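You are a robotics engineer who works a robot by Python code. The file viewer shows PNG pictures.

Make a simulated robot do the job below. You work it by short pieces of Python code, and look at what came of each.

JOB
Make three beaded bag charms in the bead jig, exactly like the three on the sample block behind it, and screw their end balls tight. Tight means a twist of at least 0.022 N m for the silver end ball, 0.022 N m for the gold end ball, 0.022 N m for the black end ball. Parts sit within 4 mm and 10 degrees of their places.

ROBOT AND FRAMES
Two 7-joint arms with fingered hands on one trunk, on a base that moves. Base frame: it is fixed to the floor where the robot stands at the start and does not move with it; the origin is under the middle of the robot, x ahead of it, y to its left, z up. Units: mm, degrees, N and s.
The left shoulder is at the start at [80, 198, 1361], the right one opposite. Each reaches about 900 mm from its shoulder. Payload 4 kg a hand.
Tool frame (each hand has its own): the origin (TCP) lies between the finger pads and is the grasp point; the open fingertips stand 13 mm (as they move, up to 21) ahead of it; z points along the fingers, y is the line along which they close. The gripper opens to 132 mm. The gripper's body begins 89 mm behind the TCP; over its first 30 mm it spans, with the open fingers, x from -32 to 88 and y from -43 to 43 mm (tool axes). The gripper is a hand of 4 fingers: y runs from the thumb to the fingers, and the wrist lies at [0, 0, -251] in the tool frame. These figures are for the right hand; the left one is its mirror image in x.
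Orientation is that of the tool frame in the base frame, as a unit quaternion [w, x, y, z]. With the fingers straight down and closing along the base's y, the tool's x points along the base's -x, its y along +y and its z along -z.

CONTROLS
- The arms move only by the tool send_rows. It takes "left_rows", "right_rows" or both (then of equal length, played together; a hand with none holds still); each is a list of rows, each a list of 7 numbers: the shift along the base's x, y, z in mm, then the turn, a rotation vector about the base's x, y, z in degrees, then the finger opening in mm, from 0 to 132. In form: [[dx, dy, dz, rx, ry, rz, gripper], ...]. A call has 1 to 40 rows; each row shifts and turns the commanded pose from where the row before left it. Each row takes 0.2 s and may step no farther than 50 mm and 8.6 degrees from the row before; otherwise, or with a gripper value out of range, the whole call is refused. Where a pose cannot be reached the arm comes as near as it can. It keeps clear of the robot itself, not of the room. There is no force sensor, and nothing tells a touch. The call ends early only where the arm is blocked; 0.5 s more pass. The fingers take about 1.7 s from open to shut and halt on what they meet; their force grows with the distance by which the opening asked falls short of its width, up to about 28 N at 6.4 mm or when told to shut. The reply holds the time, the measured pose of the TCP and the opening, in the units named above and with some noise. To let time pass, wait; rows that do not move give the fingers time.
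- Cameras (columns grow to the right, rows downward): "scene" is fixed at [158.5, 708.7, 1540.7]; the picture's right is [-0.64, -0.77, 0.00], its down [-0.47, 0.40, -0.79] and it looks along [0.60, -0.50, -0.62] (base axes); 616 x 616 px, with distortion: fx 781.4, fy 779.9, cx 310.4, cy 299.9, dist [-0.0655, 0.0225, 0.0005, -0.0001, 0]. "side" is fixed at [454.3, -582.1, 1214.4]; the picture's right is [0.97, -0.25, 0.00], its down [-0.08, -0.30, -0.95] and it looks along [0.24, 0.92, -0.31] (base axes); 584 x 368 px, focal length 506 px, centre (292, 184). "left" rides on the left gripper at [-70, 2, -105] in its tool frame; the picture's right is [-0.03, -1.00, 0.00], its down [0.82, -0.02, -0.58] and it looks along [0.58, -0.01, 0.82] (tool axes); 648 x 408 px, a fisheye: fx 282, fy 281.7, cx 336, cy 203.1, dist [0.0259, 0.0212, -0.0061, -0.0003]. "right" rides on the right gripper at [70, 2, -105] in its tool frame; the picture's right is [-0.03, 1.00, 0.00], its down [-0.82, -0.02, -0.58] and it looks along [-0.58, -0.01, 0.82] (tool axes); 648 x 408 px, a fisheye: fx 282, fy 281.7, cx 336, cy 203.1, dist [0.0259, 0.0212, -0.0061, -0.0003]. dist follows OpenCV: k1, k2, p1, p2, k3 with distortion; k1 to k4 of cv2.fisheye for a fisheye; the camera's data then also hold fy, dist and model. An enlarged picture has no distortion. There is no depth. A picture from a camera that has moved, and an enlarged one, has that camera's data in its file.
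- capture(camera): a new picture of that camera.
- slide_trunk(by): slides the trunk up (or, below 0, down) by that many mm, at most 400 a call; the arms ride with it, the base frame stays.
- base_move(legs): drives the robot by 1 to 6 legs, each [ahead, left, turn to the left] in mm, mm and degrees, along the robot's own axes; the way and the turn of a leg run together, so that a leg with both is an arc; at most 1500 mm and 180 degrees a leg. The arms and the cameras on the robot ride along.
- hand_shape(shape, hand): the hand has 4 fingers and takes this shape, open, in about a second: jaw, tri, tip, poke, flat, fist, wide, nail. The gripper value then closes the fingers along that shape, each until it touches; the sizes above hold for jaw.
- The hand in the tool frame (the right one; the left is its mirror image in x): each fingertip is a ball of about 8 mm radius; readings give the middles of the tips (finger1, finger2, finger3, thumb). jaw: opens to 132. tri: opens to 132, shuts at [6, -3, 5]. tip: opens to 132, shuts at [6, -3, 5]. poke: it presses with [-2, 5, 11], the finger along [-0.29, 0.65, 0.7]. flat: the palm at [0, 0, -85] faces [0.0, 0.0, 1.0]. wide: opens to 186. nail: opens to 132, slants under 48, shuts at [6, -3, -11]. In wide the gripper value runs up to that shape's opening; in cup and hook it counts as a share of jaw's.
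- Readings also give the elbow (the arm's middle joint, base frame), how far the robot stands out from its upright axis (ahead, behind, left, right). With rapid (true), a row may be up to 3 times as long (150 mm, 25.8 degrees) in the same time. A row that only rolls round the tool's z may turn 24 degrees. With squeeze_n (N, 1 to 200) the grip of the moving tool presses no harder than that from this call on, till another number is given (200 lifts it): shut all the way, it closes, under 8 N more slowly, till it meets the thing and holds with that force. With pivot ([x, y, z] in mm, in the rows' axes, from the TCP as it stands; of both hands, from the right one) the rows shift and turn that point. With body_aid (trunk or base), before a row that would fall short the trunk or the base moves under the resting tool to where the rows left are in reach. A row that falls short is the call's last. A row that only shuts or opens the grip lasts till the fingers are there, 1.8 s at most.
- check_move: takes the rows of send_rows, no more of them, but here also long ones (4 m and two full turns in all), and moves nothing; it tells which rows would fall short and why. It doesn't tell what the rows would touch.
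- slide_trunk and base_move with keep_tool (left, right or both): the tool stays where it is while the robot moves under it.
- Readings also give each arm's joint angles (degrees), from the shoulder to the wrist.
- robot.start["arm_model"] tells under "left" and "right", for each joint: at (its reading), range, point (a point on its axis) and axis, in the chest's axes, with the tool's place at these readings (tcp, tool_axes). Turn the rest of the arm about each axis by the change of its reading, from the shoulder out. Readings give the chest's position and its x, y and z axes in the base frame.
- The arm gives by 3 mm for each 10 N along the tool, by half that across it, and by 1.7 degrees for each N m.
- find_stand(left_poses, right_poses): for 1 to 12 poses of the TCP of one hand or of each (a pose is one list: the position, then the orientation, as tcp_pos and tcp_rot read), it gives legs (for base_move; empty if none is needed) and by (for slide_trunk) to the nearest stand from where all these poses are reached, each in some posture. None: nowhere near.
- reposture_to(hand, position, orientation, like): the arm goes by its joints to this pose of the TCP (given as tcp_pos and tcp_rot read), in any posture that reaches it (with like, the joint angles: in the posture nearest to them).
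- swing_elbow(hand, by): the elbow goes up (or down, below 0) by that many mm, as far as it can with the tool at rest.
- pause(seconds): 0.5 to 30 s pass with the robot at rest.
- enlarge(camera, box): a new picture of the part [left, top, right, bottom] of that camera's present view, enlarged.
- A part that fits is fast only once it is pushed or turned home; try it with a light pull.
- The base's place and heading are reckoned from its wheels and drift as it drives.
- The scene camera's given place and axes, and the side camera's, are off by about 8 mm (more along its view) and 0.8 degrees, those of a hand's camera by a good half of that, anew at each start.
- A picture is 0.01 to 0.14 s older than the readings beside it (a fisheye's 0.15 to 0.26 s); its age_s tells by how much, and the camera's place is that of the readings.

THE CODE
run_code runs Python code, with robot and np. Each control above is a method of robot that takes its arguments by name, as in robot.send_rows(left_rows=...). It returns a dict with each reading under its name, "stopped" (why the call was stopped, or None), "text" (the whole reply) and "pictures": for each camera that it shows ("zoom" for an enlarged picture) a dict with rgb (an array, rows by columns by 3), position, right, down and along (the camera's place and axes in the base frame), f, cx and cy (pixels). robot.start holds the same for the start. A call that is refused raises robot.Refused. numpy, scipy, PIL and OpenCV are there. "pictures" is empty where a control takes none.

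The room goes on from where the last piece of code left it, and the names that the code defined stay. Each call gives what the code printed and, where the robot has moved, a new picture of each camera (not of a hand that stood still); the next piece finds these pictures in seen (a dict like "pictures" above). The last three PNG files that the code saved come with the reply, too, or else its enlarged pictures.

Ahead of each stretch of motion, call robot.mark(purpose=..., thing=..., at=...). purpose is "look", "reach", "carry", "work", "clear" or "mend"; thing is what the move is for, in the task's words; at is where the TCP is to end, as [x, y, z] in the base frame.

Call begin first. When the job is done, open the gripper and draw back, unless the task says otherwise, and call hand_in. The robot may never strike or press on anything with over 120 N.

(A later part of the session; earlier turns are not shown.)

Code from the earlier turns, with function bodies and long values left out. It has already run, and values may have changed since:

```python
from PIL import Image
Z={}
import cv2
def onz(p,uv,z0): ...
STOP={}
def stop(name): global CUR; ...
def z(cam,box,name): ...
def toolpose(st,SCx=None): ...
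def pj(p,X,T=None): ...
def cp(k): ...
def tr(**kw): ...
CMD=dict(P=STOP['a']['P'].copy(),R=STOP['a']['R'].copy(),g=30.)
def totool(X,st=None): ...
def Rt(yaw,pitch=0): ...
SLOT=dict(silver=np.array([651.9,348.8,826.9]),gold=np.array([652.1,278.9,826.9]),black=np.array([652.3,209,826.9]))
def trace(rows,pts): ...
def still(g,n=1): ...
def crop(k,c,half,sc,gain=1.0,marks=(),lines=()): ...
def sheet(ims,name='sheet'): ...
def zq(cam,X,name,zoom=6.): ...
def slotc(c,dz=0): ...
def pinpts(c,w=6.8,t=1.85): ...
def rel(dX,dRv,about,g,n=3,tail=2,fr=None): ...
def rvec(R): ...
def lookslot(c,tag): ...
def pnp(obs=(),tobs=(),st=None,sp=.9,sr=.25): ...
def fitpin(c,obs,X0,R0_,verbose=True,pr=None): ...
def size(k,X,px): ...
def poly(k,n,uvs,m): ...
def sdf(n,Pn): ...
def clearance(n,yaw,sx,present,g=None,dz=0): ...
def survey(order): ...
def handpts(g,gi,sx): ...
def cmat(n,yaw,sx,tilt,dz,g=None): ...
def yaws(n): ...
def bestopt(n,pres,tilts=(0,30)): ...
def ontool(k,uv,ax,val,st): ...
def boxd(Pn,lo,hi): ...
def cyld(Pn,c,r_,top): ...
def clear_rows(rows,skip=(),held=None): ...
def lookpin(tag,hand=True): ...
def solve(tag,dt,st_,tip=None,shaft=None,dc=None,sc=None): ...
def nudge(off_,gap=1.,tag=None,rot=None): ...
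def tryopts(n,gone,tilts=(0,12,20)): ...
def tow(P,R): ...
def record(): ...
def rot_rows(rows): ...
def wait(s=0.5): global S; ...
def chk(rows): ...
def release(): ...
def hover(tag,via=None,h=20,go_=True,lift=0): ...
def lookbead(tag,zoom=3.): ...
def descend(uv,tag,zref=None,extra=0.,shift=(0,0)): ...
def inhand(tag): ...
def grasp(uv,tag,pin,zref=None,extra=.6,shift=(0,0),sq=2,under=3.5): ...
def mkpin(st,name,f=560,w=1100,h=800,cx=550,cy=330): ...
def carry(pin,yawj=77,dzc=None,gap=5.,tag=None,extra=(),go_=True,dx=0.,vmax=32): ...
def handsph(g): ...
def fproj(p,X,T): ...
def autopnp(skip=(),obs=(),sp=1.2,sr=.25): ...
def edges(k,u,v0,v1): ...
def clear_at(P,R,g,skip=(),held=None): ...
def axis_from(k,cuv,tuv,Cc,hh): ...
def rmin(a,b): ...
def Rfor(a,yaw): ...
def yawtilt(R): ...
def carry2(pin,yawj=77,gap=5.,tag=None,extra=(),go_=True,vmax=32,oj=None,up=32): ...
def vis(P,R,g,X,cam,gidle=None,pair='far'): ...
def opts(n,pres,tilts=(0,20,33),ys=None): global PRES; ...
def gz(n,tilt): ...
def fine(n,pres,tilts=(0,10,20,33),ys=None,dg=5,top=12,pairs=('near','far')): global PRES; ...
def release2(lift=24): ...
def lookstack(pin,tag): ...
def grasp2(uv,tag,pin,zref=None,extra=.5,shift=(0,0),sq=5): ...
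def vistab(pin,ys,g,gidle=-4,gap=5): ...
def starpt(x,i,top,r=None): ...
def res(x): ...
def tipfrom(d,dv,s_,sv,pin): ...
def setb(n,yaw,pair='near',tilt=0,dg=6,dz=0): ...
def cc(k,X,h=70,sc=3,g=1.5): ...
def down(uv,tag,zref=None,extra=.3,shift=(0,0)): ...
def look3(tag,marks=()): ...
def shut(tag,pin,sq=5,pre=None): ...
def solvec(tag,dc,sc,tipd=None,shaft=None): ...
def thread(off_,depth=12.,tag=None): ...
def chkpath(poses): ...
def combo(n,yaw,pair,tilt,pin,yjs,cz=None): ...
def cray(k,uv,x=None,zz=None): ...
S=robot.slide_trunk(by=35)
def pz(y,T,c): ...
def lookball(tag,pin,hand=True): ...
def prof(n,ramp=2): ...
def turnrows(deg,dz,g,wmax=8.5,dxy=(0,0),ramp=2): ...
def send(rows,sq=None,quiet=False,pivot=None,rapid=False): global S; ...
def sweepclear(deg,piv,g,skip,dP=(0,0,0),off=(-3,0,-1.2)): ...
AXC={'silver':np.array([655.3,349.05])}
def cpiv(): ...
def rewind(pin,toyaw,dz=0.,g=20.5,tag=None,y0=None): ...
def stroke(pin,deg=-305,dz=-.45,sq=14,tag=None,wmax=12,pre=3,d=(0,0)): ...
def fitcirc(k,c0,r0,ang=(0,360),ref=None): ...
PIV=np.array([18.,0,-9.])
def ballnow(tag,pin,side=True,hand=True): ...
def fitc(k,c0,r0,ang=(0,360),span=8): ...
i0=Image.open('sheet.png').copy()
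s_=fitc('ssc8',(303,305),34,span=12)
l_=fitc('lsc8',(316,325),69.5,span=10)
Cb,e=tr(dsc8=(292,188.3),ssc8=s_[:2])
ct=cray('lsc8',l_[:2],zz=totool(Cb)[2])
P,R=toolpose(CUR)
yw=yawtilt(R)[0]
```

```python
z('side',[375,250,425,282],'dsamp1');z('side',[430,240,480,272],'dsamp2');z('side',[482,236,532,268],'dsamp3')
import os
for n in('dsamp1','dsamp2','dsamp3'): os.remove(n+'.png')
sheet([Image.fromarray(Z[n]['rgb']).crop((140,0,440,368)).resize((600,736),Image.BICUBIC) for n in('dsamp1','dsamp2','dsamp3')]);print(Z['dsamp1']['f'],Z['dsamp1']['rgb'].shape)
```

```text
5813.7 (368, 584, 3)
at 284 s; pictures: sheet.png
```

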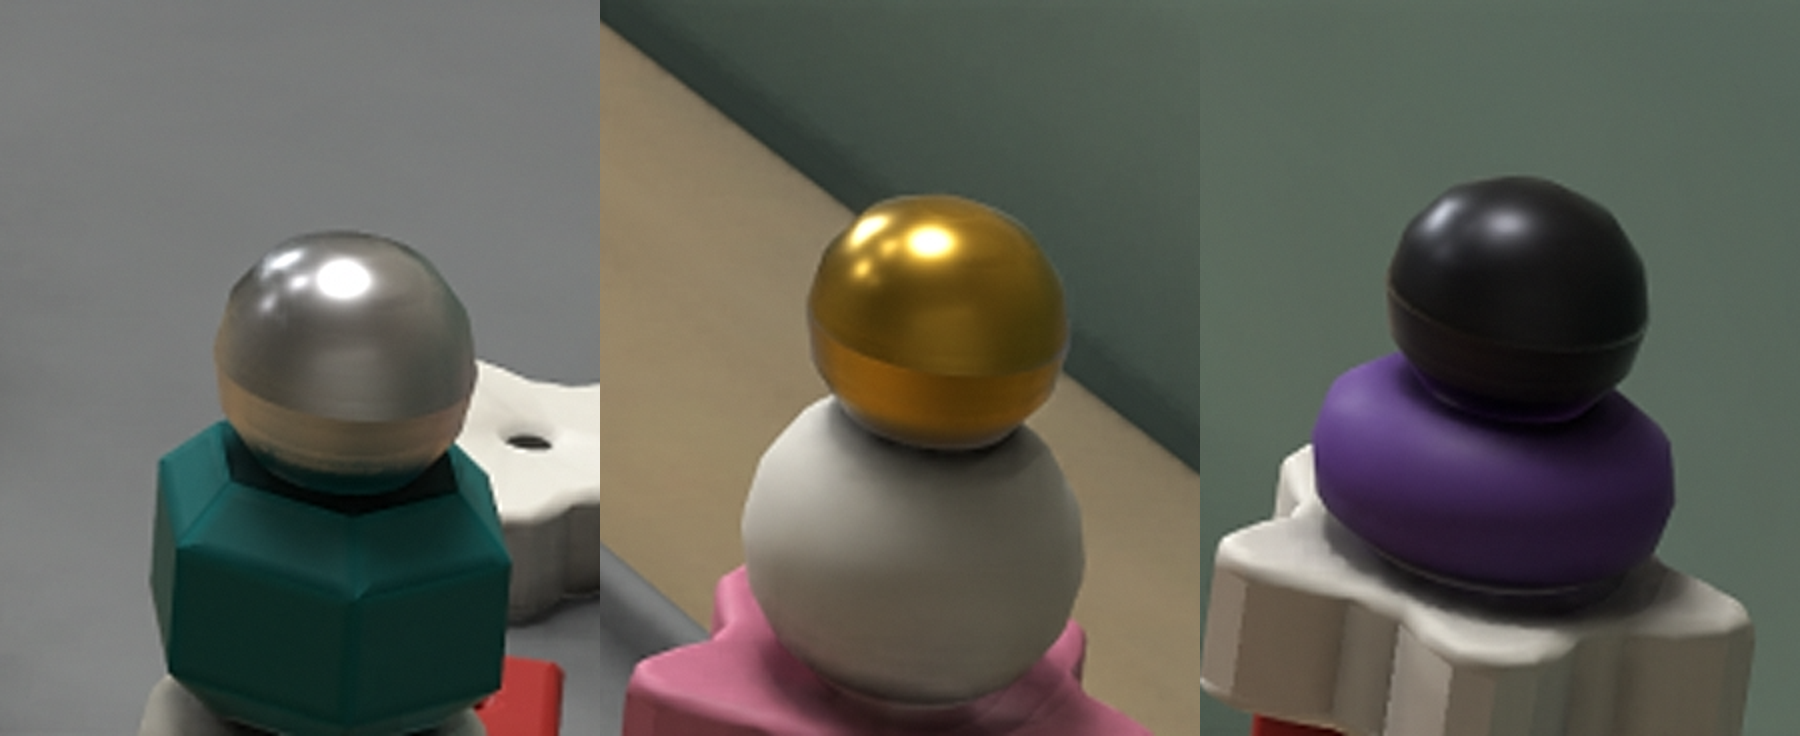

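```python
CMD['R']=Rt(3.55,0);CMD['P']=np.array([673.7,349.7,887.9]);print(cpiv())
print(sweepclear(303,PIV,20.5,('silverpin',),off=(-2.6,-.8,-1.5)))
AXC['silver']=np.array([655.8,349.1])
rewind('silver',305,dz=897.6-cpiv()[2],tag='sc9')
def ballfit(tag,X,side=None):
    s_=fitc('s'+tag,pj(Z['s'+tag],X),34,span=16);l_=fitc('l'+tag,(320,312),69.5,span=26)
    if side is not None: Cb,e=tr(**{'d'+tag:side,'s'+tag:s_[:2]})
    else: Cb=onz(cp('s'+tag),s_[:2],X[2])
    zt=totool(Cb)[2];print('scene',s_,'ball',Cb,'tool',totool(Cb),'handcam',l_,cray('l'+tag,l_[:2],zz=zt));return Cb
ballfit('sc9',np.array([651.7,348.25,897.17]));print(S['chest position'])
```

```text
[655.73 348.59 896.9 ]
(5.0, 'goldpin', 221)
p125 n 22 t 288.2 None P [663.91 334.9  888.07] P-cmd [-2.22  0.54 -0.53] dR [0.24 0.13 0.21] q [  8. -22.  35. 102. 112. 156. 140.] tips y [18.2, 19.2, -18.5, -19.2]
pivot cmd [655.8 349.1 897.6] yaw 305
dsc9 crop origin 252 147 scale 6
ssc9 crop origin 249 249 scale 4
lsc9 crop origin 214 158 scale 2
scene [309.67 310.15  34.02] ball [651.88 348.17 897.17] tool [17.82 -2.17 -9.02] handcam [329.3  303.14  68.63] [18.25 -0.62 -9.02]
[289.9, 91.9, 1351.3]
at 288 s; pictures: scene, left, side, sheet.png
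```

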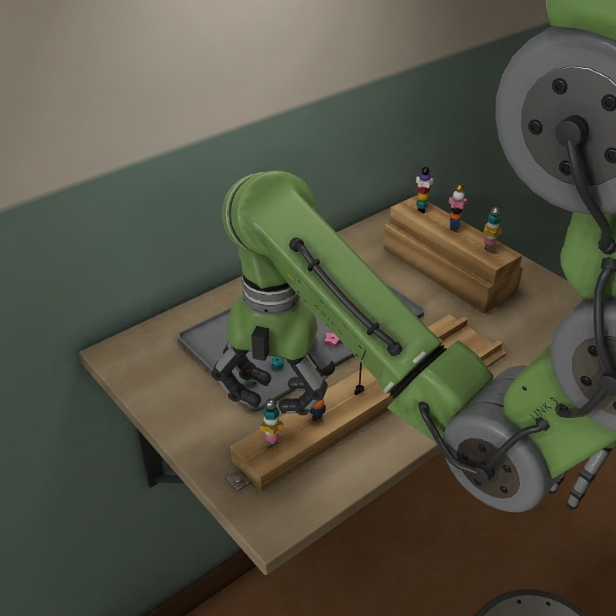

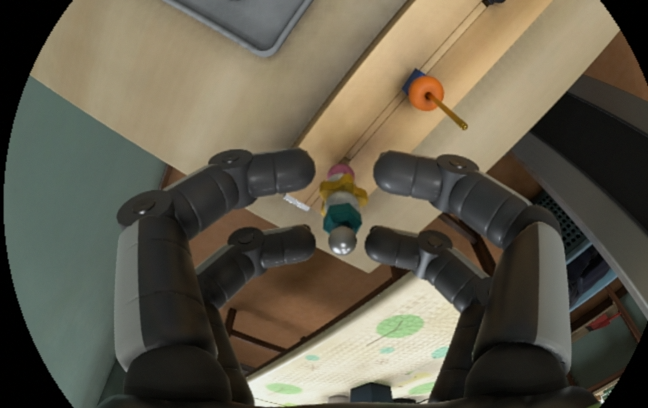

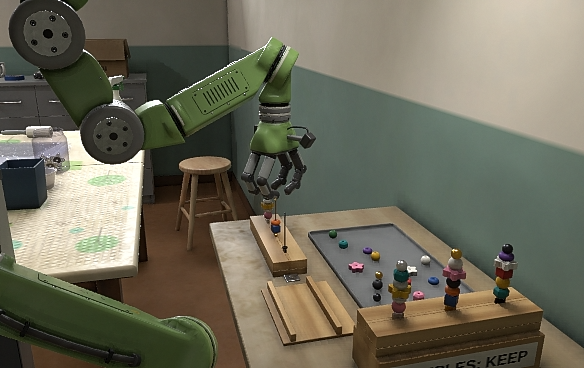

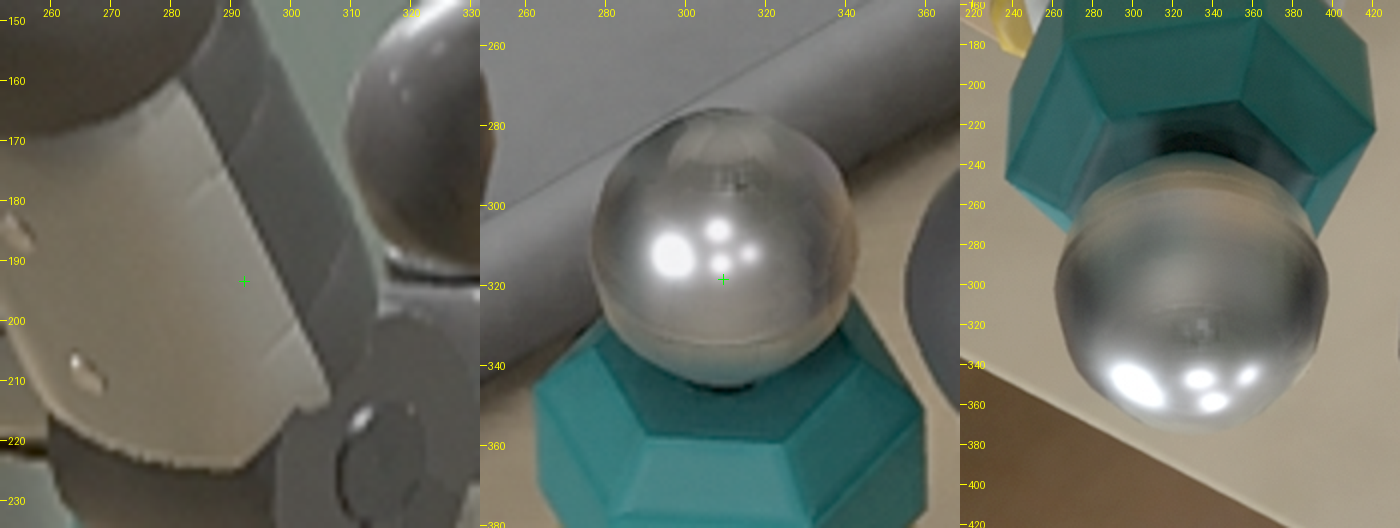

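```python
def stroke(pin,deg=-295,dz=-.55,sq=14,tag=None,pre=3,dxy=(0,0)):
    rows=turnrows(deg,dz,0,wmax=8.55,dxy=dxy)
    send((still(0,pre)+rows+still(0,2))[:40],pivot=CMD['R']@PIV,sq=sq);print('pivot cmd',cpiv(),S['left_fingertips'],S['chest position'])
    if tag: lookball(tag,pin);Image.open('sheet.png').copy().save('held.png')
    return S['stopped']
st_=stroke('silver',tag='sd1',dxy=(.3,0))
l_=fitc('lsd1',(322,305),69.5,span=26);print(l_,cray('lsd1',l_[:2],zz=-9.3))
if not st_:
    send(still(20.5,2),sq=200);lookball('sd2','silver');ballfit('sd2',np.array([653,348.25,896.6]))
```

```text
p126 n 40 t 297.6 None P [672.05 353.13 887.1 ] P-cmd [-1.77  0.91 -0.95] dR [0.28 0.47 0.01] q [  11.  -40.   71.   74.  129.  135. -142.] tips y [4.3, 11.3, -11.0, -6.9]
pivot cmd [656.1  349.1  897.05] [[-17.9, 4.3, -10.8], [17.7, 11.3, -12.1], [18.5, -11.0, -11.5], [-18.4, -6.9, -11.6]] [290.6, 90.6, 1345.9]
dsd1 crop origin 252 147 scale 6
ssd1 crop origin 249 249 scale 4
lsd1 crop origin 214 158 scale 2
[320.1  309.8   69.69] [18.86  0.22 -9.3 ]
p127 n 2 t 298.8 None P [671.83 353.15 886.77] P-cmd [-1.99  0.93 -1.28] dR [0.28 0.5  0.06] q [  11.  -40.   71.   74.  129.  135. -142.] tips y [18.2, 19.2, -19.2, -17.9]
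dsd2 crop origin 252 147 scale 6
ssd2 crop origin 249 249 scale 4
lsd2 crop origin 214 158 scale 2
scene [308.9  311.46  34.07] ball [652.14 348.17 896.6 ] tool [20.34 -1.41 -9.69] handcam [324.2  323.27  69.22] [20.21 -0.2  -9.69]
at 299 s; pictures: scene, left, side, held.png, sheet.png
```

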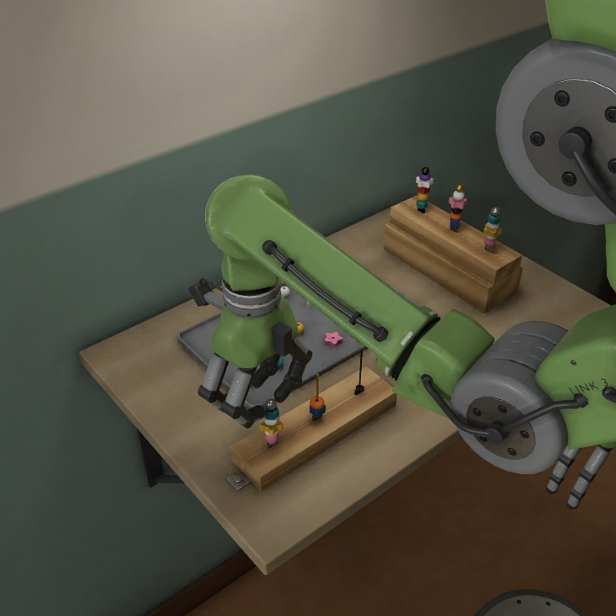

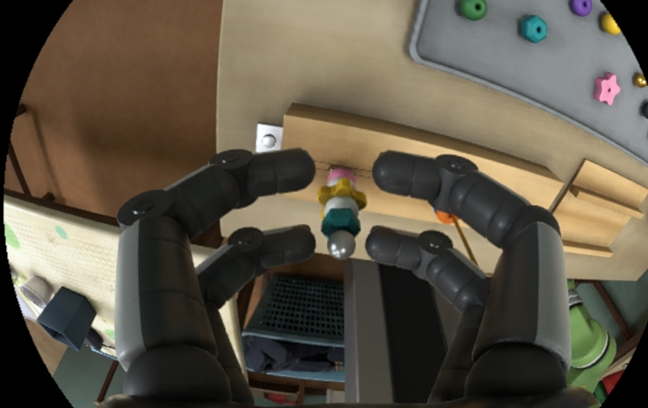

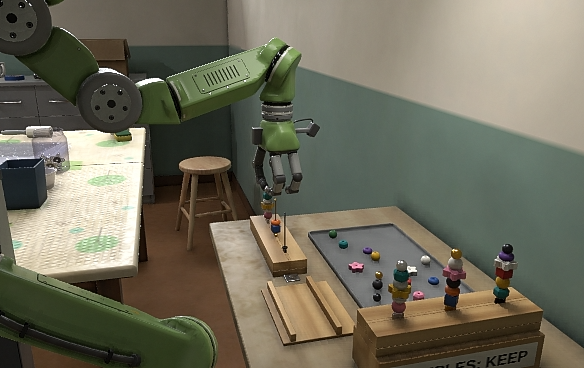

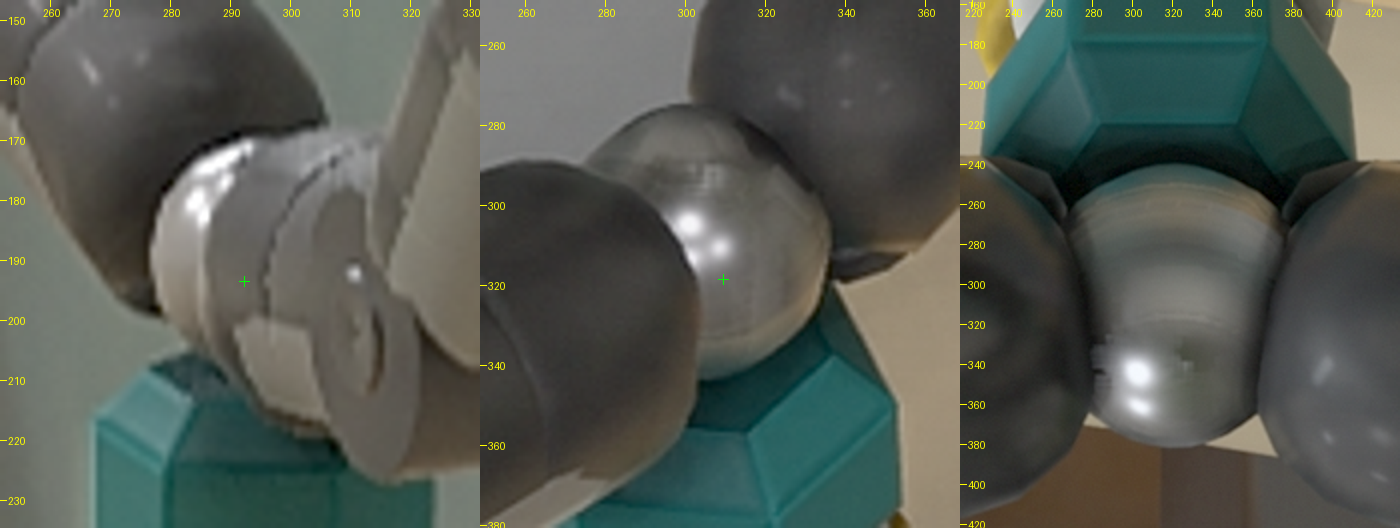

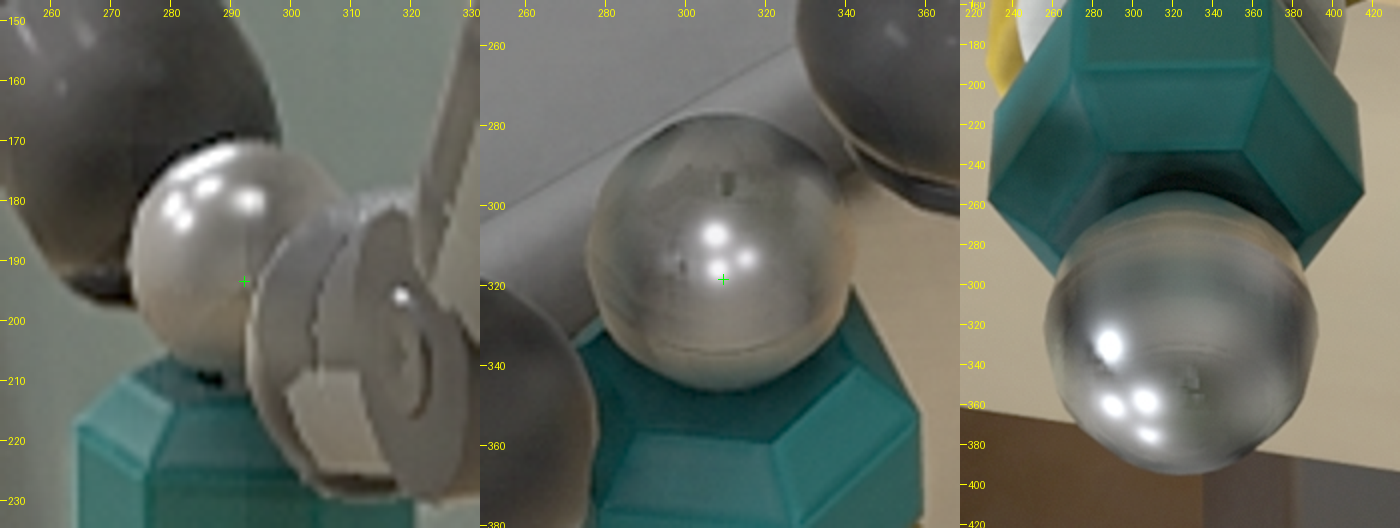

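```python
AXC['silver']=np.array([655.9,348.9])
rewind('silver',305,dz=0.,tag='sd3');Cb=ballfit('sd3',np.array([651.9,348.25,896.7]))
```

```text
p128 n 22 t 303.3 None P [663.62 335.05 888.24] P-cmd [-2.61  0.89  0.19] dR [0.21 0.11 0.14] q [  8. -22.  36. 102. 112. 156. 139.] tips y [18.2, 19.2, -19.2, -17.9]
pivot cmd [655.9  348.9  897.05] yaw 305
dsd3 crop origin 252 147 scale 6
ssd3 crop origin 249 249 scale 4
lsd3 crop origin 214 158 scale 2
scene [308.95 311.39  34.03] ball [652.07 348.21 896.7 ] tool [17.44 -1.86 -8.39] handcam [331.33 304.82  68.44] [19.05 -0.85 -8.39]
at 303 s; pictures: scene, left, side, sheet.png
```

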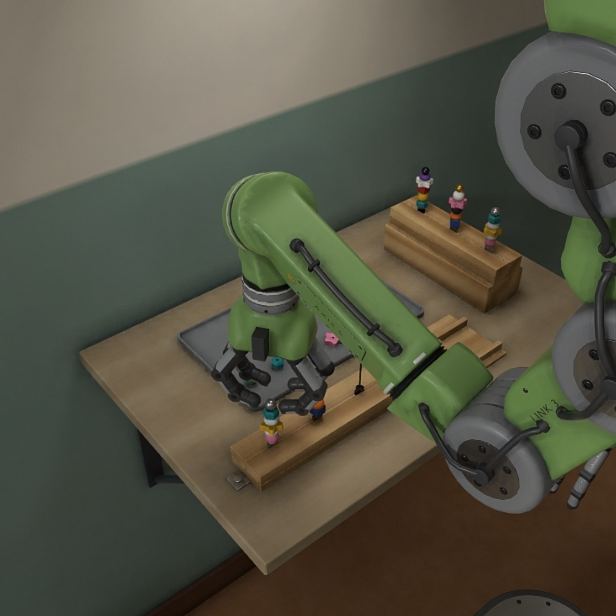

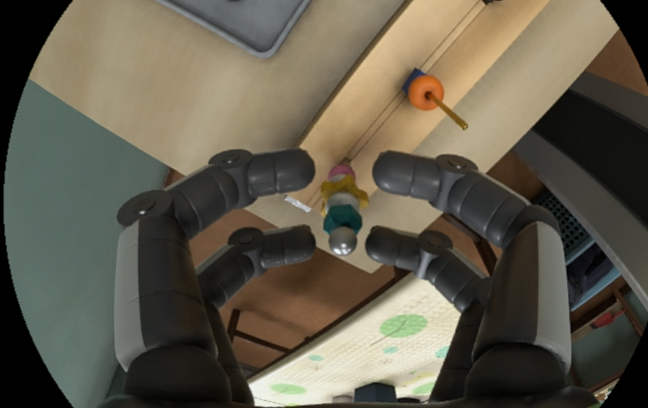

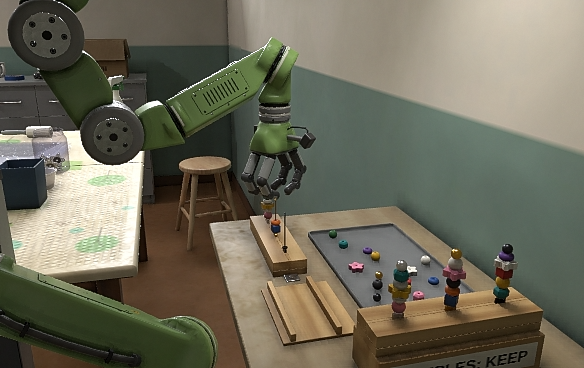

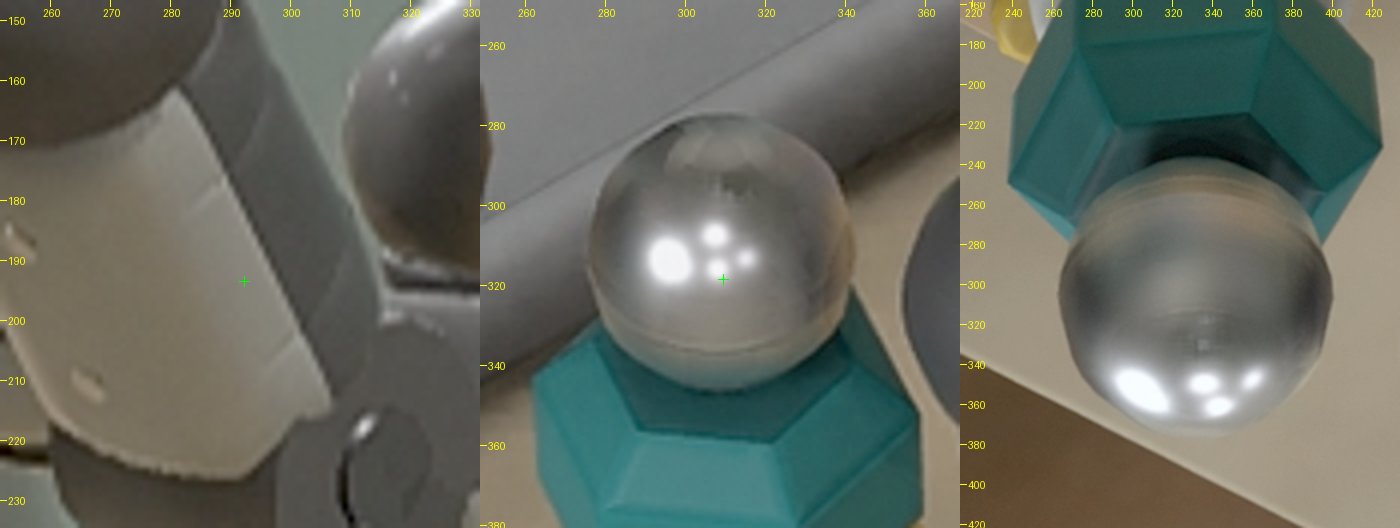

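```python
st_=stroke('silver',tag='sd4',dz=-.45,dxy=(.2,0))
l_=fitc('lsd4',(322,305),69.5,span=26);print(l_,cray('lsd4',l_[:2],zz=-9.3))
if not st_:
    send(still(20.5,2),sq=200);lookball('sd5','silver');ballfit('sd5',np.array([653,348.25,896.2]))
```

```text
p129 n 40 t 309.6 stopped in row 24 (left hand): the arm was blocked; the commanded pose is now the measured one P [636.66 358.96 887.51] P-cmd [-37.16   6.93  -0.09] dR [ -0.27   1.   138.45] q [ 14. -42.  62.  88. 127. 140. -10.] tips y [4.6, 12.3, -11.5, -7.0]
pivot cmd [656.1 348.9 896.6] [[-18.0, 4.6, -12.7], [18.4, 12.3, -12.1], [18.1, -11.5, -12.6], [-18.2, -7.0, -11.9]] [290.8, 90.1, 1348.0]
dsd4 crop origin 252 147 scale 6
ssd4 crop origin 249 249 scale 4
lsd4 crop origin 214 158 scale 2
[317.05 304.36  70.56] [18.17  0.53 -9.3 ]
at 310 s; pictures: scene, left, side, sheet.png, held.png
```

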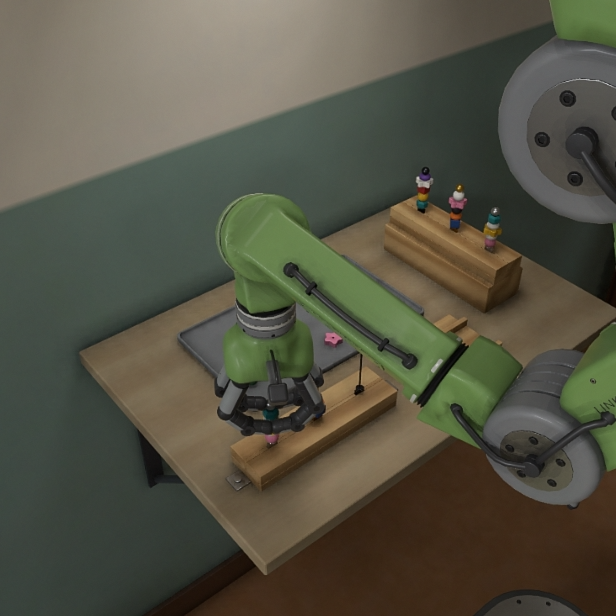

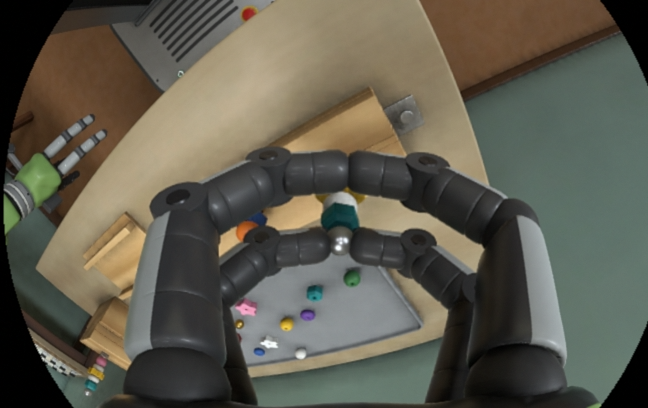

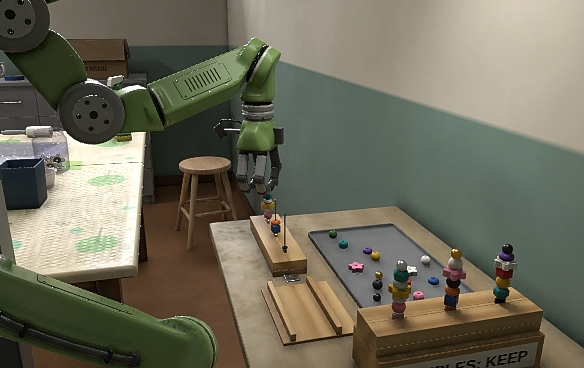

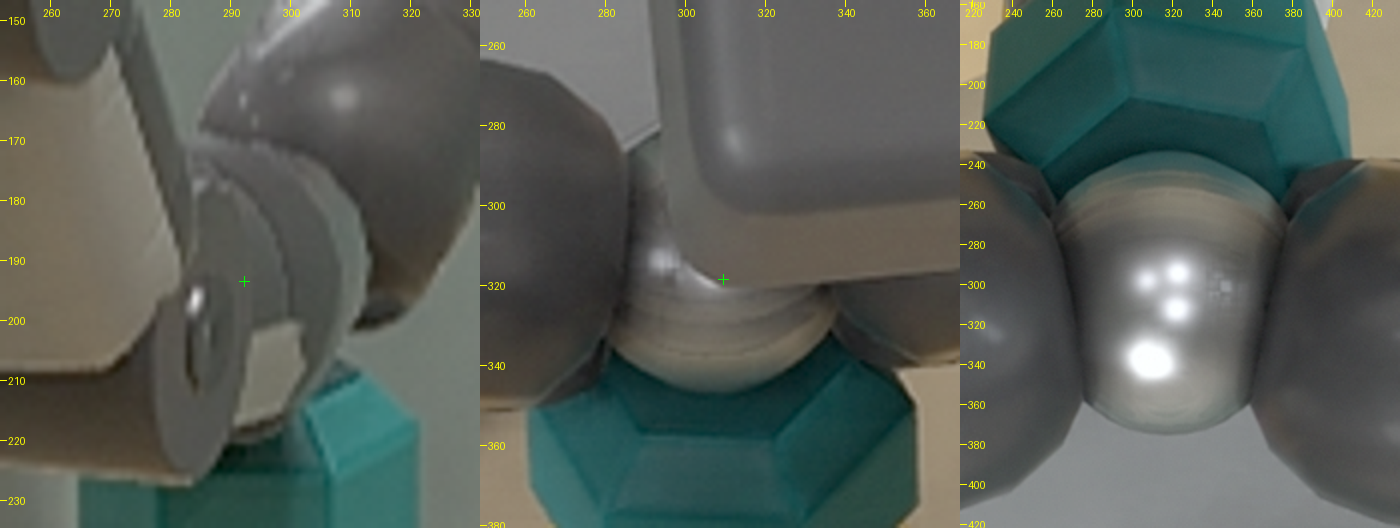

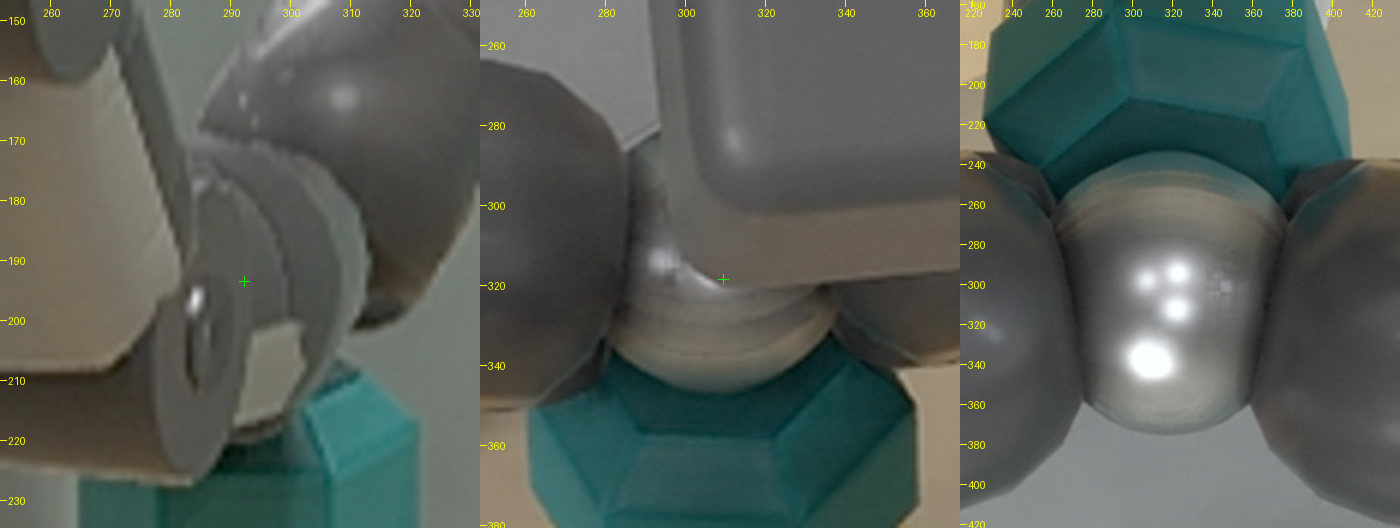

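```python
def resync(off=(-2.3,.9,-.8)):
    P,R=STOP[CUR]['P'],STOP[CUR]['R'];yw=yawtilt(R)[0];CMD['R']=Rt(yw,0);CMD['P']=P-np.array(off);print('yaw',yw,'pivot',cpiv())
resync()
PV=np.array([17.5,.3,-9.])
send(turnrows(-138,-.25,0,wmax=6.5,dxy=(.8,0))+still(0,2),pivot=CMD['R']@PV);print(cpiv(),S['left_fingertips'])
lookball('sd6','silver');l_=fitc('lsd6',(322,305),69.5,span=26);print(l_,cray('lsd6',l_[:2],zz=-9.3));sheet(lookstack('silver','sd6'),'stack')
```

```text
yaw 148.4506707347473 pivot [654.3  348.64 897.31]
p130 n 26 t 310.7 stopped in row 4 (left hand): the arm was blocked; the commanded pose is now the measured one P [639.51 360.15 887.8 ] P-cmd [-32.27   8.62  -0.26] dR [  0.01   0.98 132.42] q [ 14. -42.  63.  87. 127. 139. -15.] tips y [4.6, 12.3, -11.5, -7.0]
[654.08 348.26 897.06] [[-18.0, 4.6, -12.7], [18.4, 12.3, -12.1], [18.1, -11.5, -12.6], [-18.2, -7.0, -11.9]]
dsd6 crop origin 252 147 scale 6
ssd6 crop origin 249 249 scale 4
lsd6 crop origin 214 158 scale 2
[316.74 303.6   70.49] [18.08  0.56 -9.3 ]
dssd6 crop origin 233 59 scale 2
sssd6 crop origin 239 182 scale 2
at 311 s; pictures: scene, left, side, sheet.png, stack.png
```

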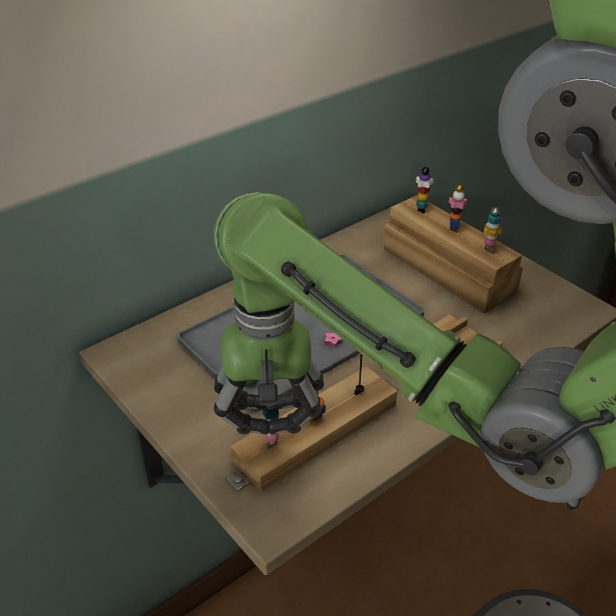

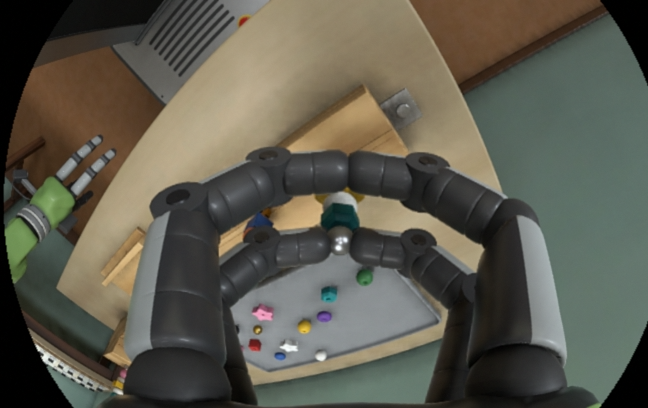

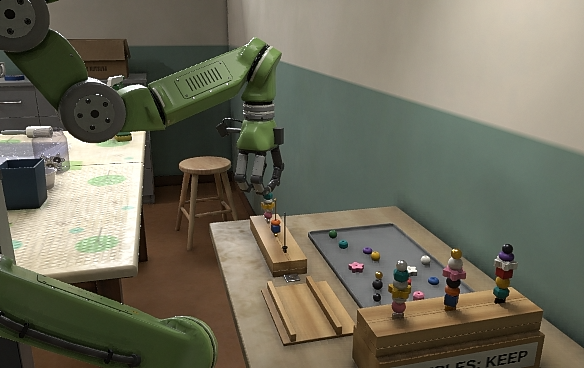

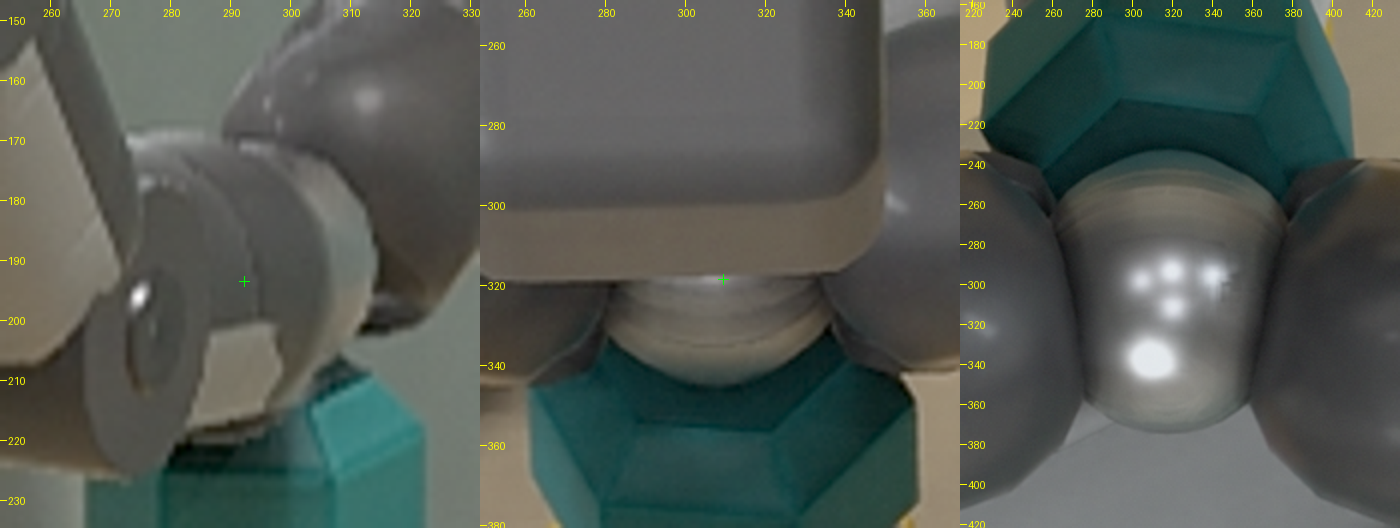

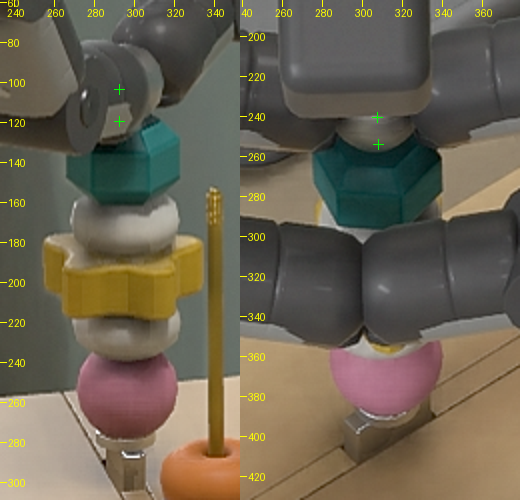

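```python
X=np.r_[SLOT['silver'][:2],831.];zq('side',X,'dtab',6);zq('scene',X,'stab',6)
sheet([crop('dtab',pj(Z['dtab'],X),(35,35),6,1.6),crop('dssc8',pj(Z['dssc8'],X),(35,35),6,1.6),crop('dssc5',pj(Z['dssc5'],X),(35,35),6,1.6)])
sheet([crop('stab',pj(Z['stab'],X),(52,52),4,1.6),crop('sssc8',pj(Z['sssc8'],X),(35,35),6,1.6),crop('sssc5',pj(Z['sssc5'],X),(35,35),6,1.6)],'sheet2')
print(S['text'][:200]);print(S["left joints allow a turn about the tool's z of"])
```

```text
dtab crop origin 257 147 scale 6
dssc8 crop origin 260 250 scale 6
dssc5 crop origin 260 250 scale 6
stab crop origin 258 257 scale 4
sssc8 crop origin 277 355 scale 6
sssc5 crop origin 277 355 scale 6
clock: 310.7
left_tcp_pos: [642.3, 359.2, 888.7]
left_tcp_rot: [0.006, 0.948, -0.317, 0.0]
left_opening: 2.0
left_shape: nail
left_fingertips: [[-18.0, 4.6, -12.7], [18.4, 12.3, -12.1], [18.1, -11.5, 
[0.0, -200.0]
at 311 s; pictures: sheet.png, sheet2.png
```

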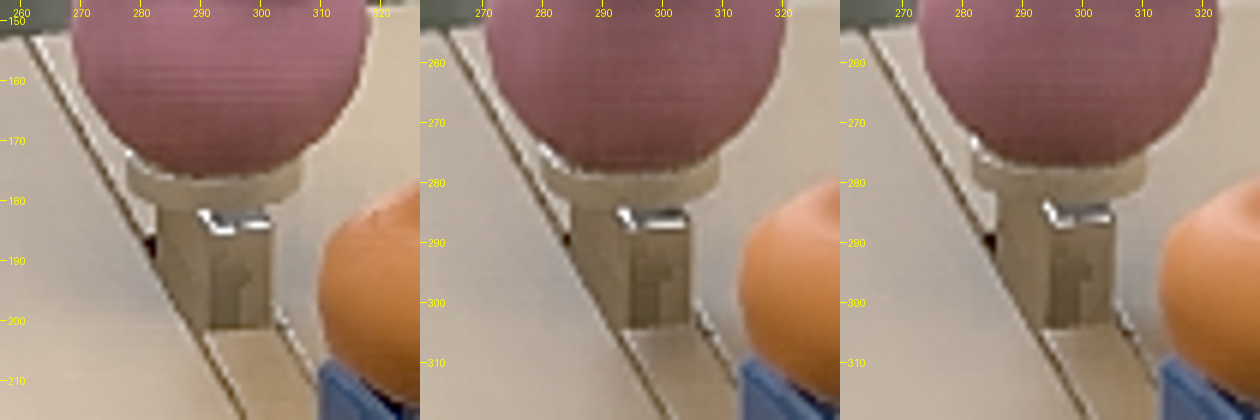

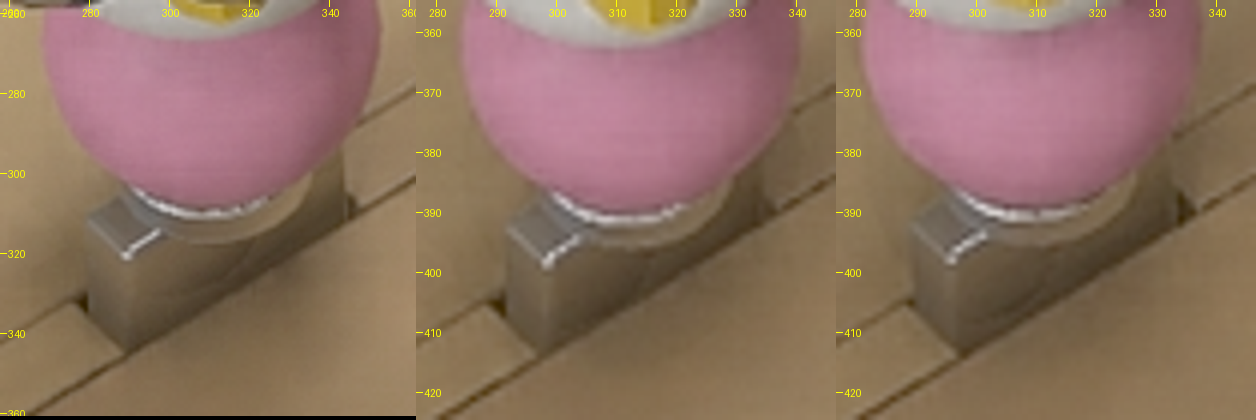

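```python
resync()
send([[0,0,0,0,0,-1.5,0]]*14+still(0,2),pivot=CMD['R']@PV);print(S['left_fingertips'],yawtilt(STOP[CUR]['R']))
lookball('sd7','silver');zq('side',X,'dtab2',6)
sheet([crop('dtab2',pj(Z['dtab2'],X),(35,35),6,1.6),crop('dtab',pj(Z['dtab'],X),(35,35),6,1.6)],'tab')
```

```text
yaw 142.87834463028506 pivot [656.16 348.38 897.6 ]
p131 n 16 t 312.3 stopped in row 6 (left hand): the arm was blocked; the commanded pose is now the measured one P [639.8  361.46 888.17] P-cmd [-6.8  -2.   -0.43] dR [-0.67  0.5  14.49] q [ 14. -42.  64.  86. 128. 139. -22.] tips y [4.6, 12.3, -11.5, -7.0]
[[-18.0, 4.6, -12.7], [18.4, 12.3, -12.1], [18.1, -11.5, -12.6], [-18.2, -7.0, -11.9]] (np.float64(136.36745513655706), np.float64(-0.20228906088486964))
dsd7 crop origin 252 147 scale 6
ssd7 crop origin 249 249 scale 4
lsd7 crop origin 214 158 scale 2
dtab2 crop origin 257 147 scale 6
dtab crop origin 257 147 scale 6
at 312 s; pictures: scene, left, side, sheet.png, tab.png
```

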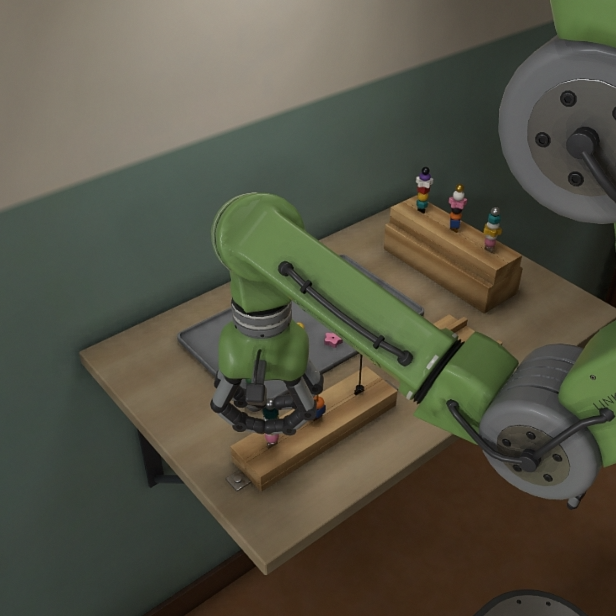

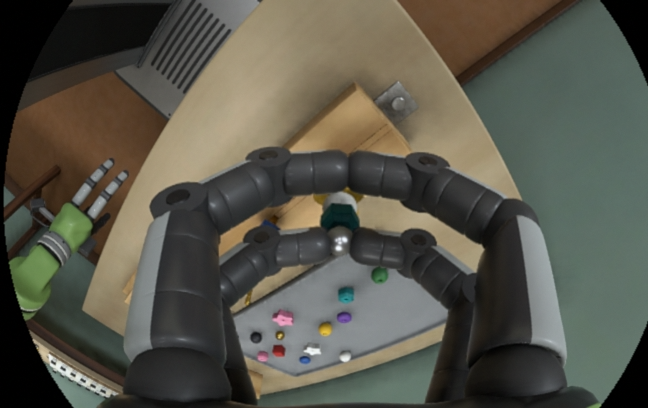

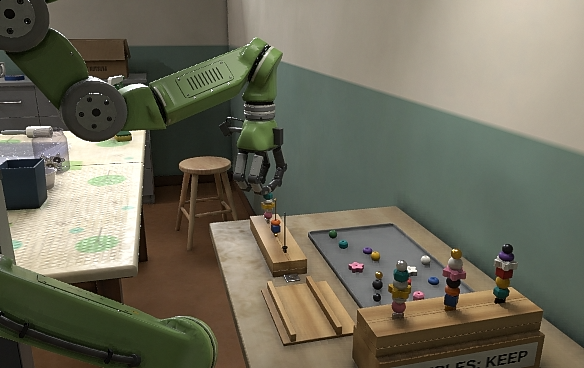

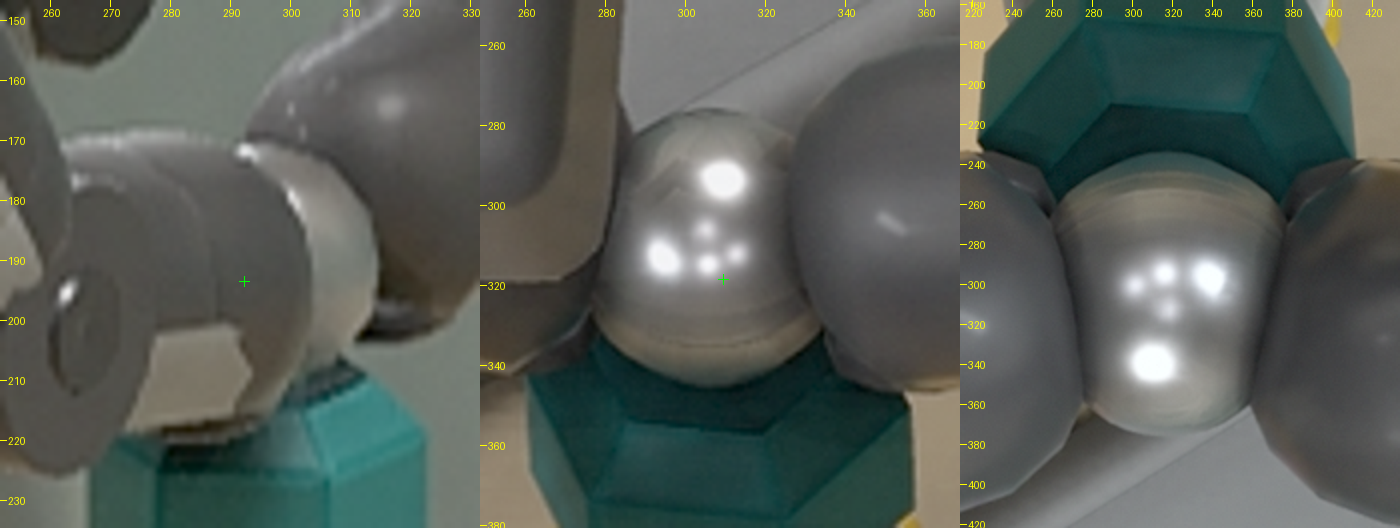

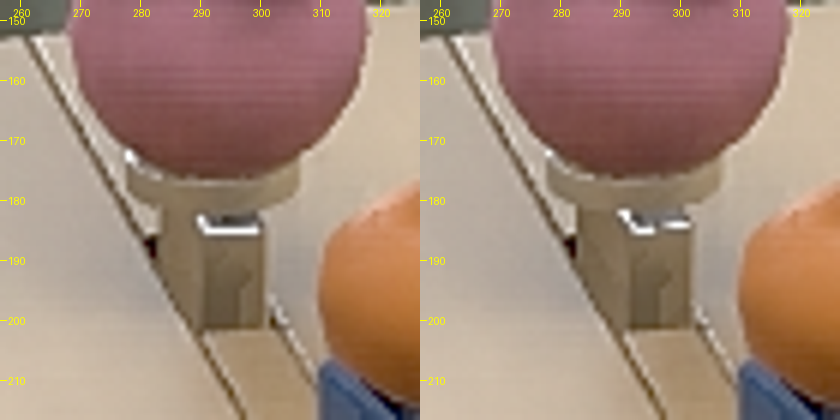

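```python
resync()
send(still(0,3)+[[0,0,0,0,0,-2.5,0]]*14+still(0,2),pivot=CMD['R']@PV,sq=6);print(S['left_fingertips'],yawtilt(STOP[CUR]['R']))
lookball('sd8','silver');zq('side',X,'dtab3',6)
sheet([crop('dtab3',pj(Z['dtab3'],X),(35,35),6,1.6),crop('dtab2',pj(Z['dtab2'],X),(35,35),6,1.6)],'tab')
```

```text
yaw 136.36745513655706 pivot [655.13 348.14 897.97]
p132 n 19 t 314.2 stopped in row 8 (left hand): the arm was blocked; the commanded pose is now the measured one P [642.28 363.53 888.28] P-cmd [-9.13 -1.95 -0.68] dR [-0.53  0.77 27.89] q [ 15. -42.  65.  84. 128. 138. -28.] tips y [4.6, 12.3, -11.8, -7.8]
[[-18.0, 4.6, -12.7], [18.4, 12.3, -12.1], [18.4, -11.8, -12.3], [-18.6, -7.8, -11.6]] (np.float64(129.25559947189953), np.float64(-0.14580723019838915))
dsd8 crop origin 252 147 scale 6
ssd8 crop origin 249 249 scale 4
lsd8 crop origin 214 158 scale 2
dtab3 crop origin 257 147 scale 6
dtab2 crop origin 257 147 scale 6
at 314 s; pictures: scene, left, side, sheet.png, tab.png
```

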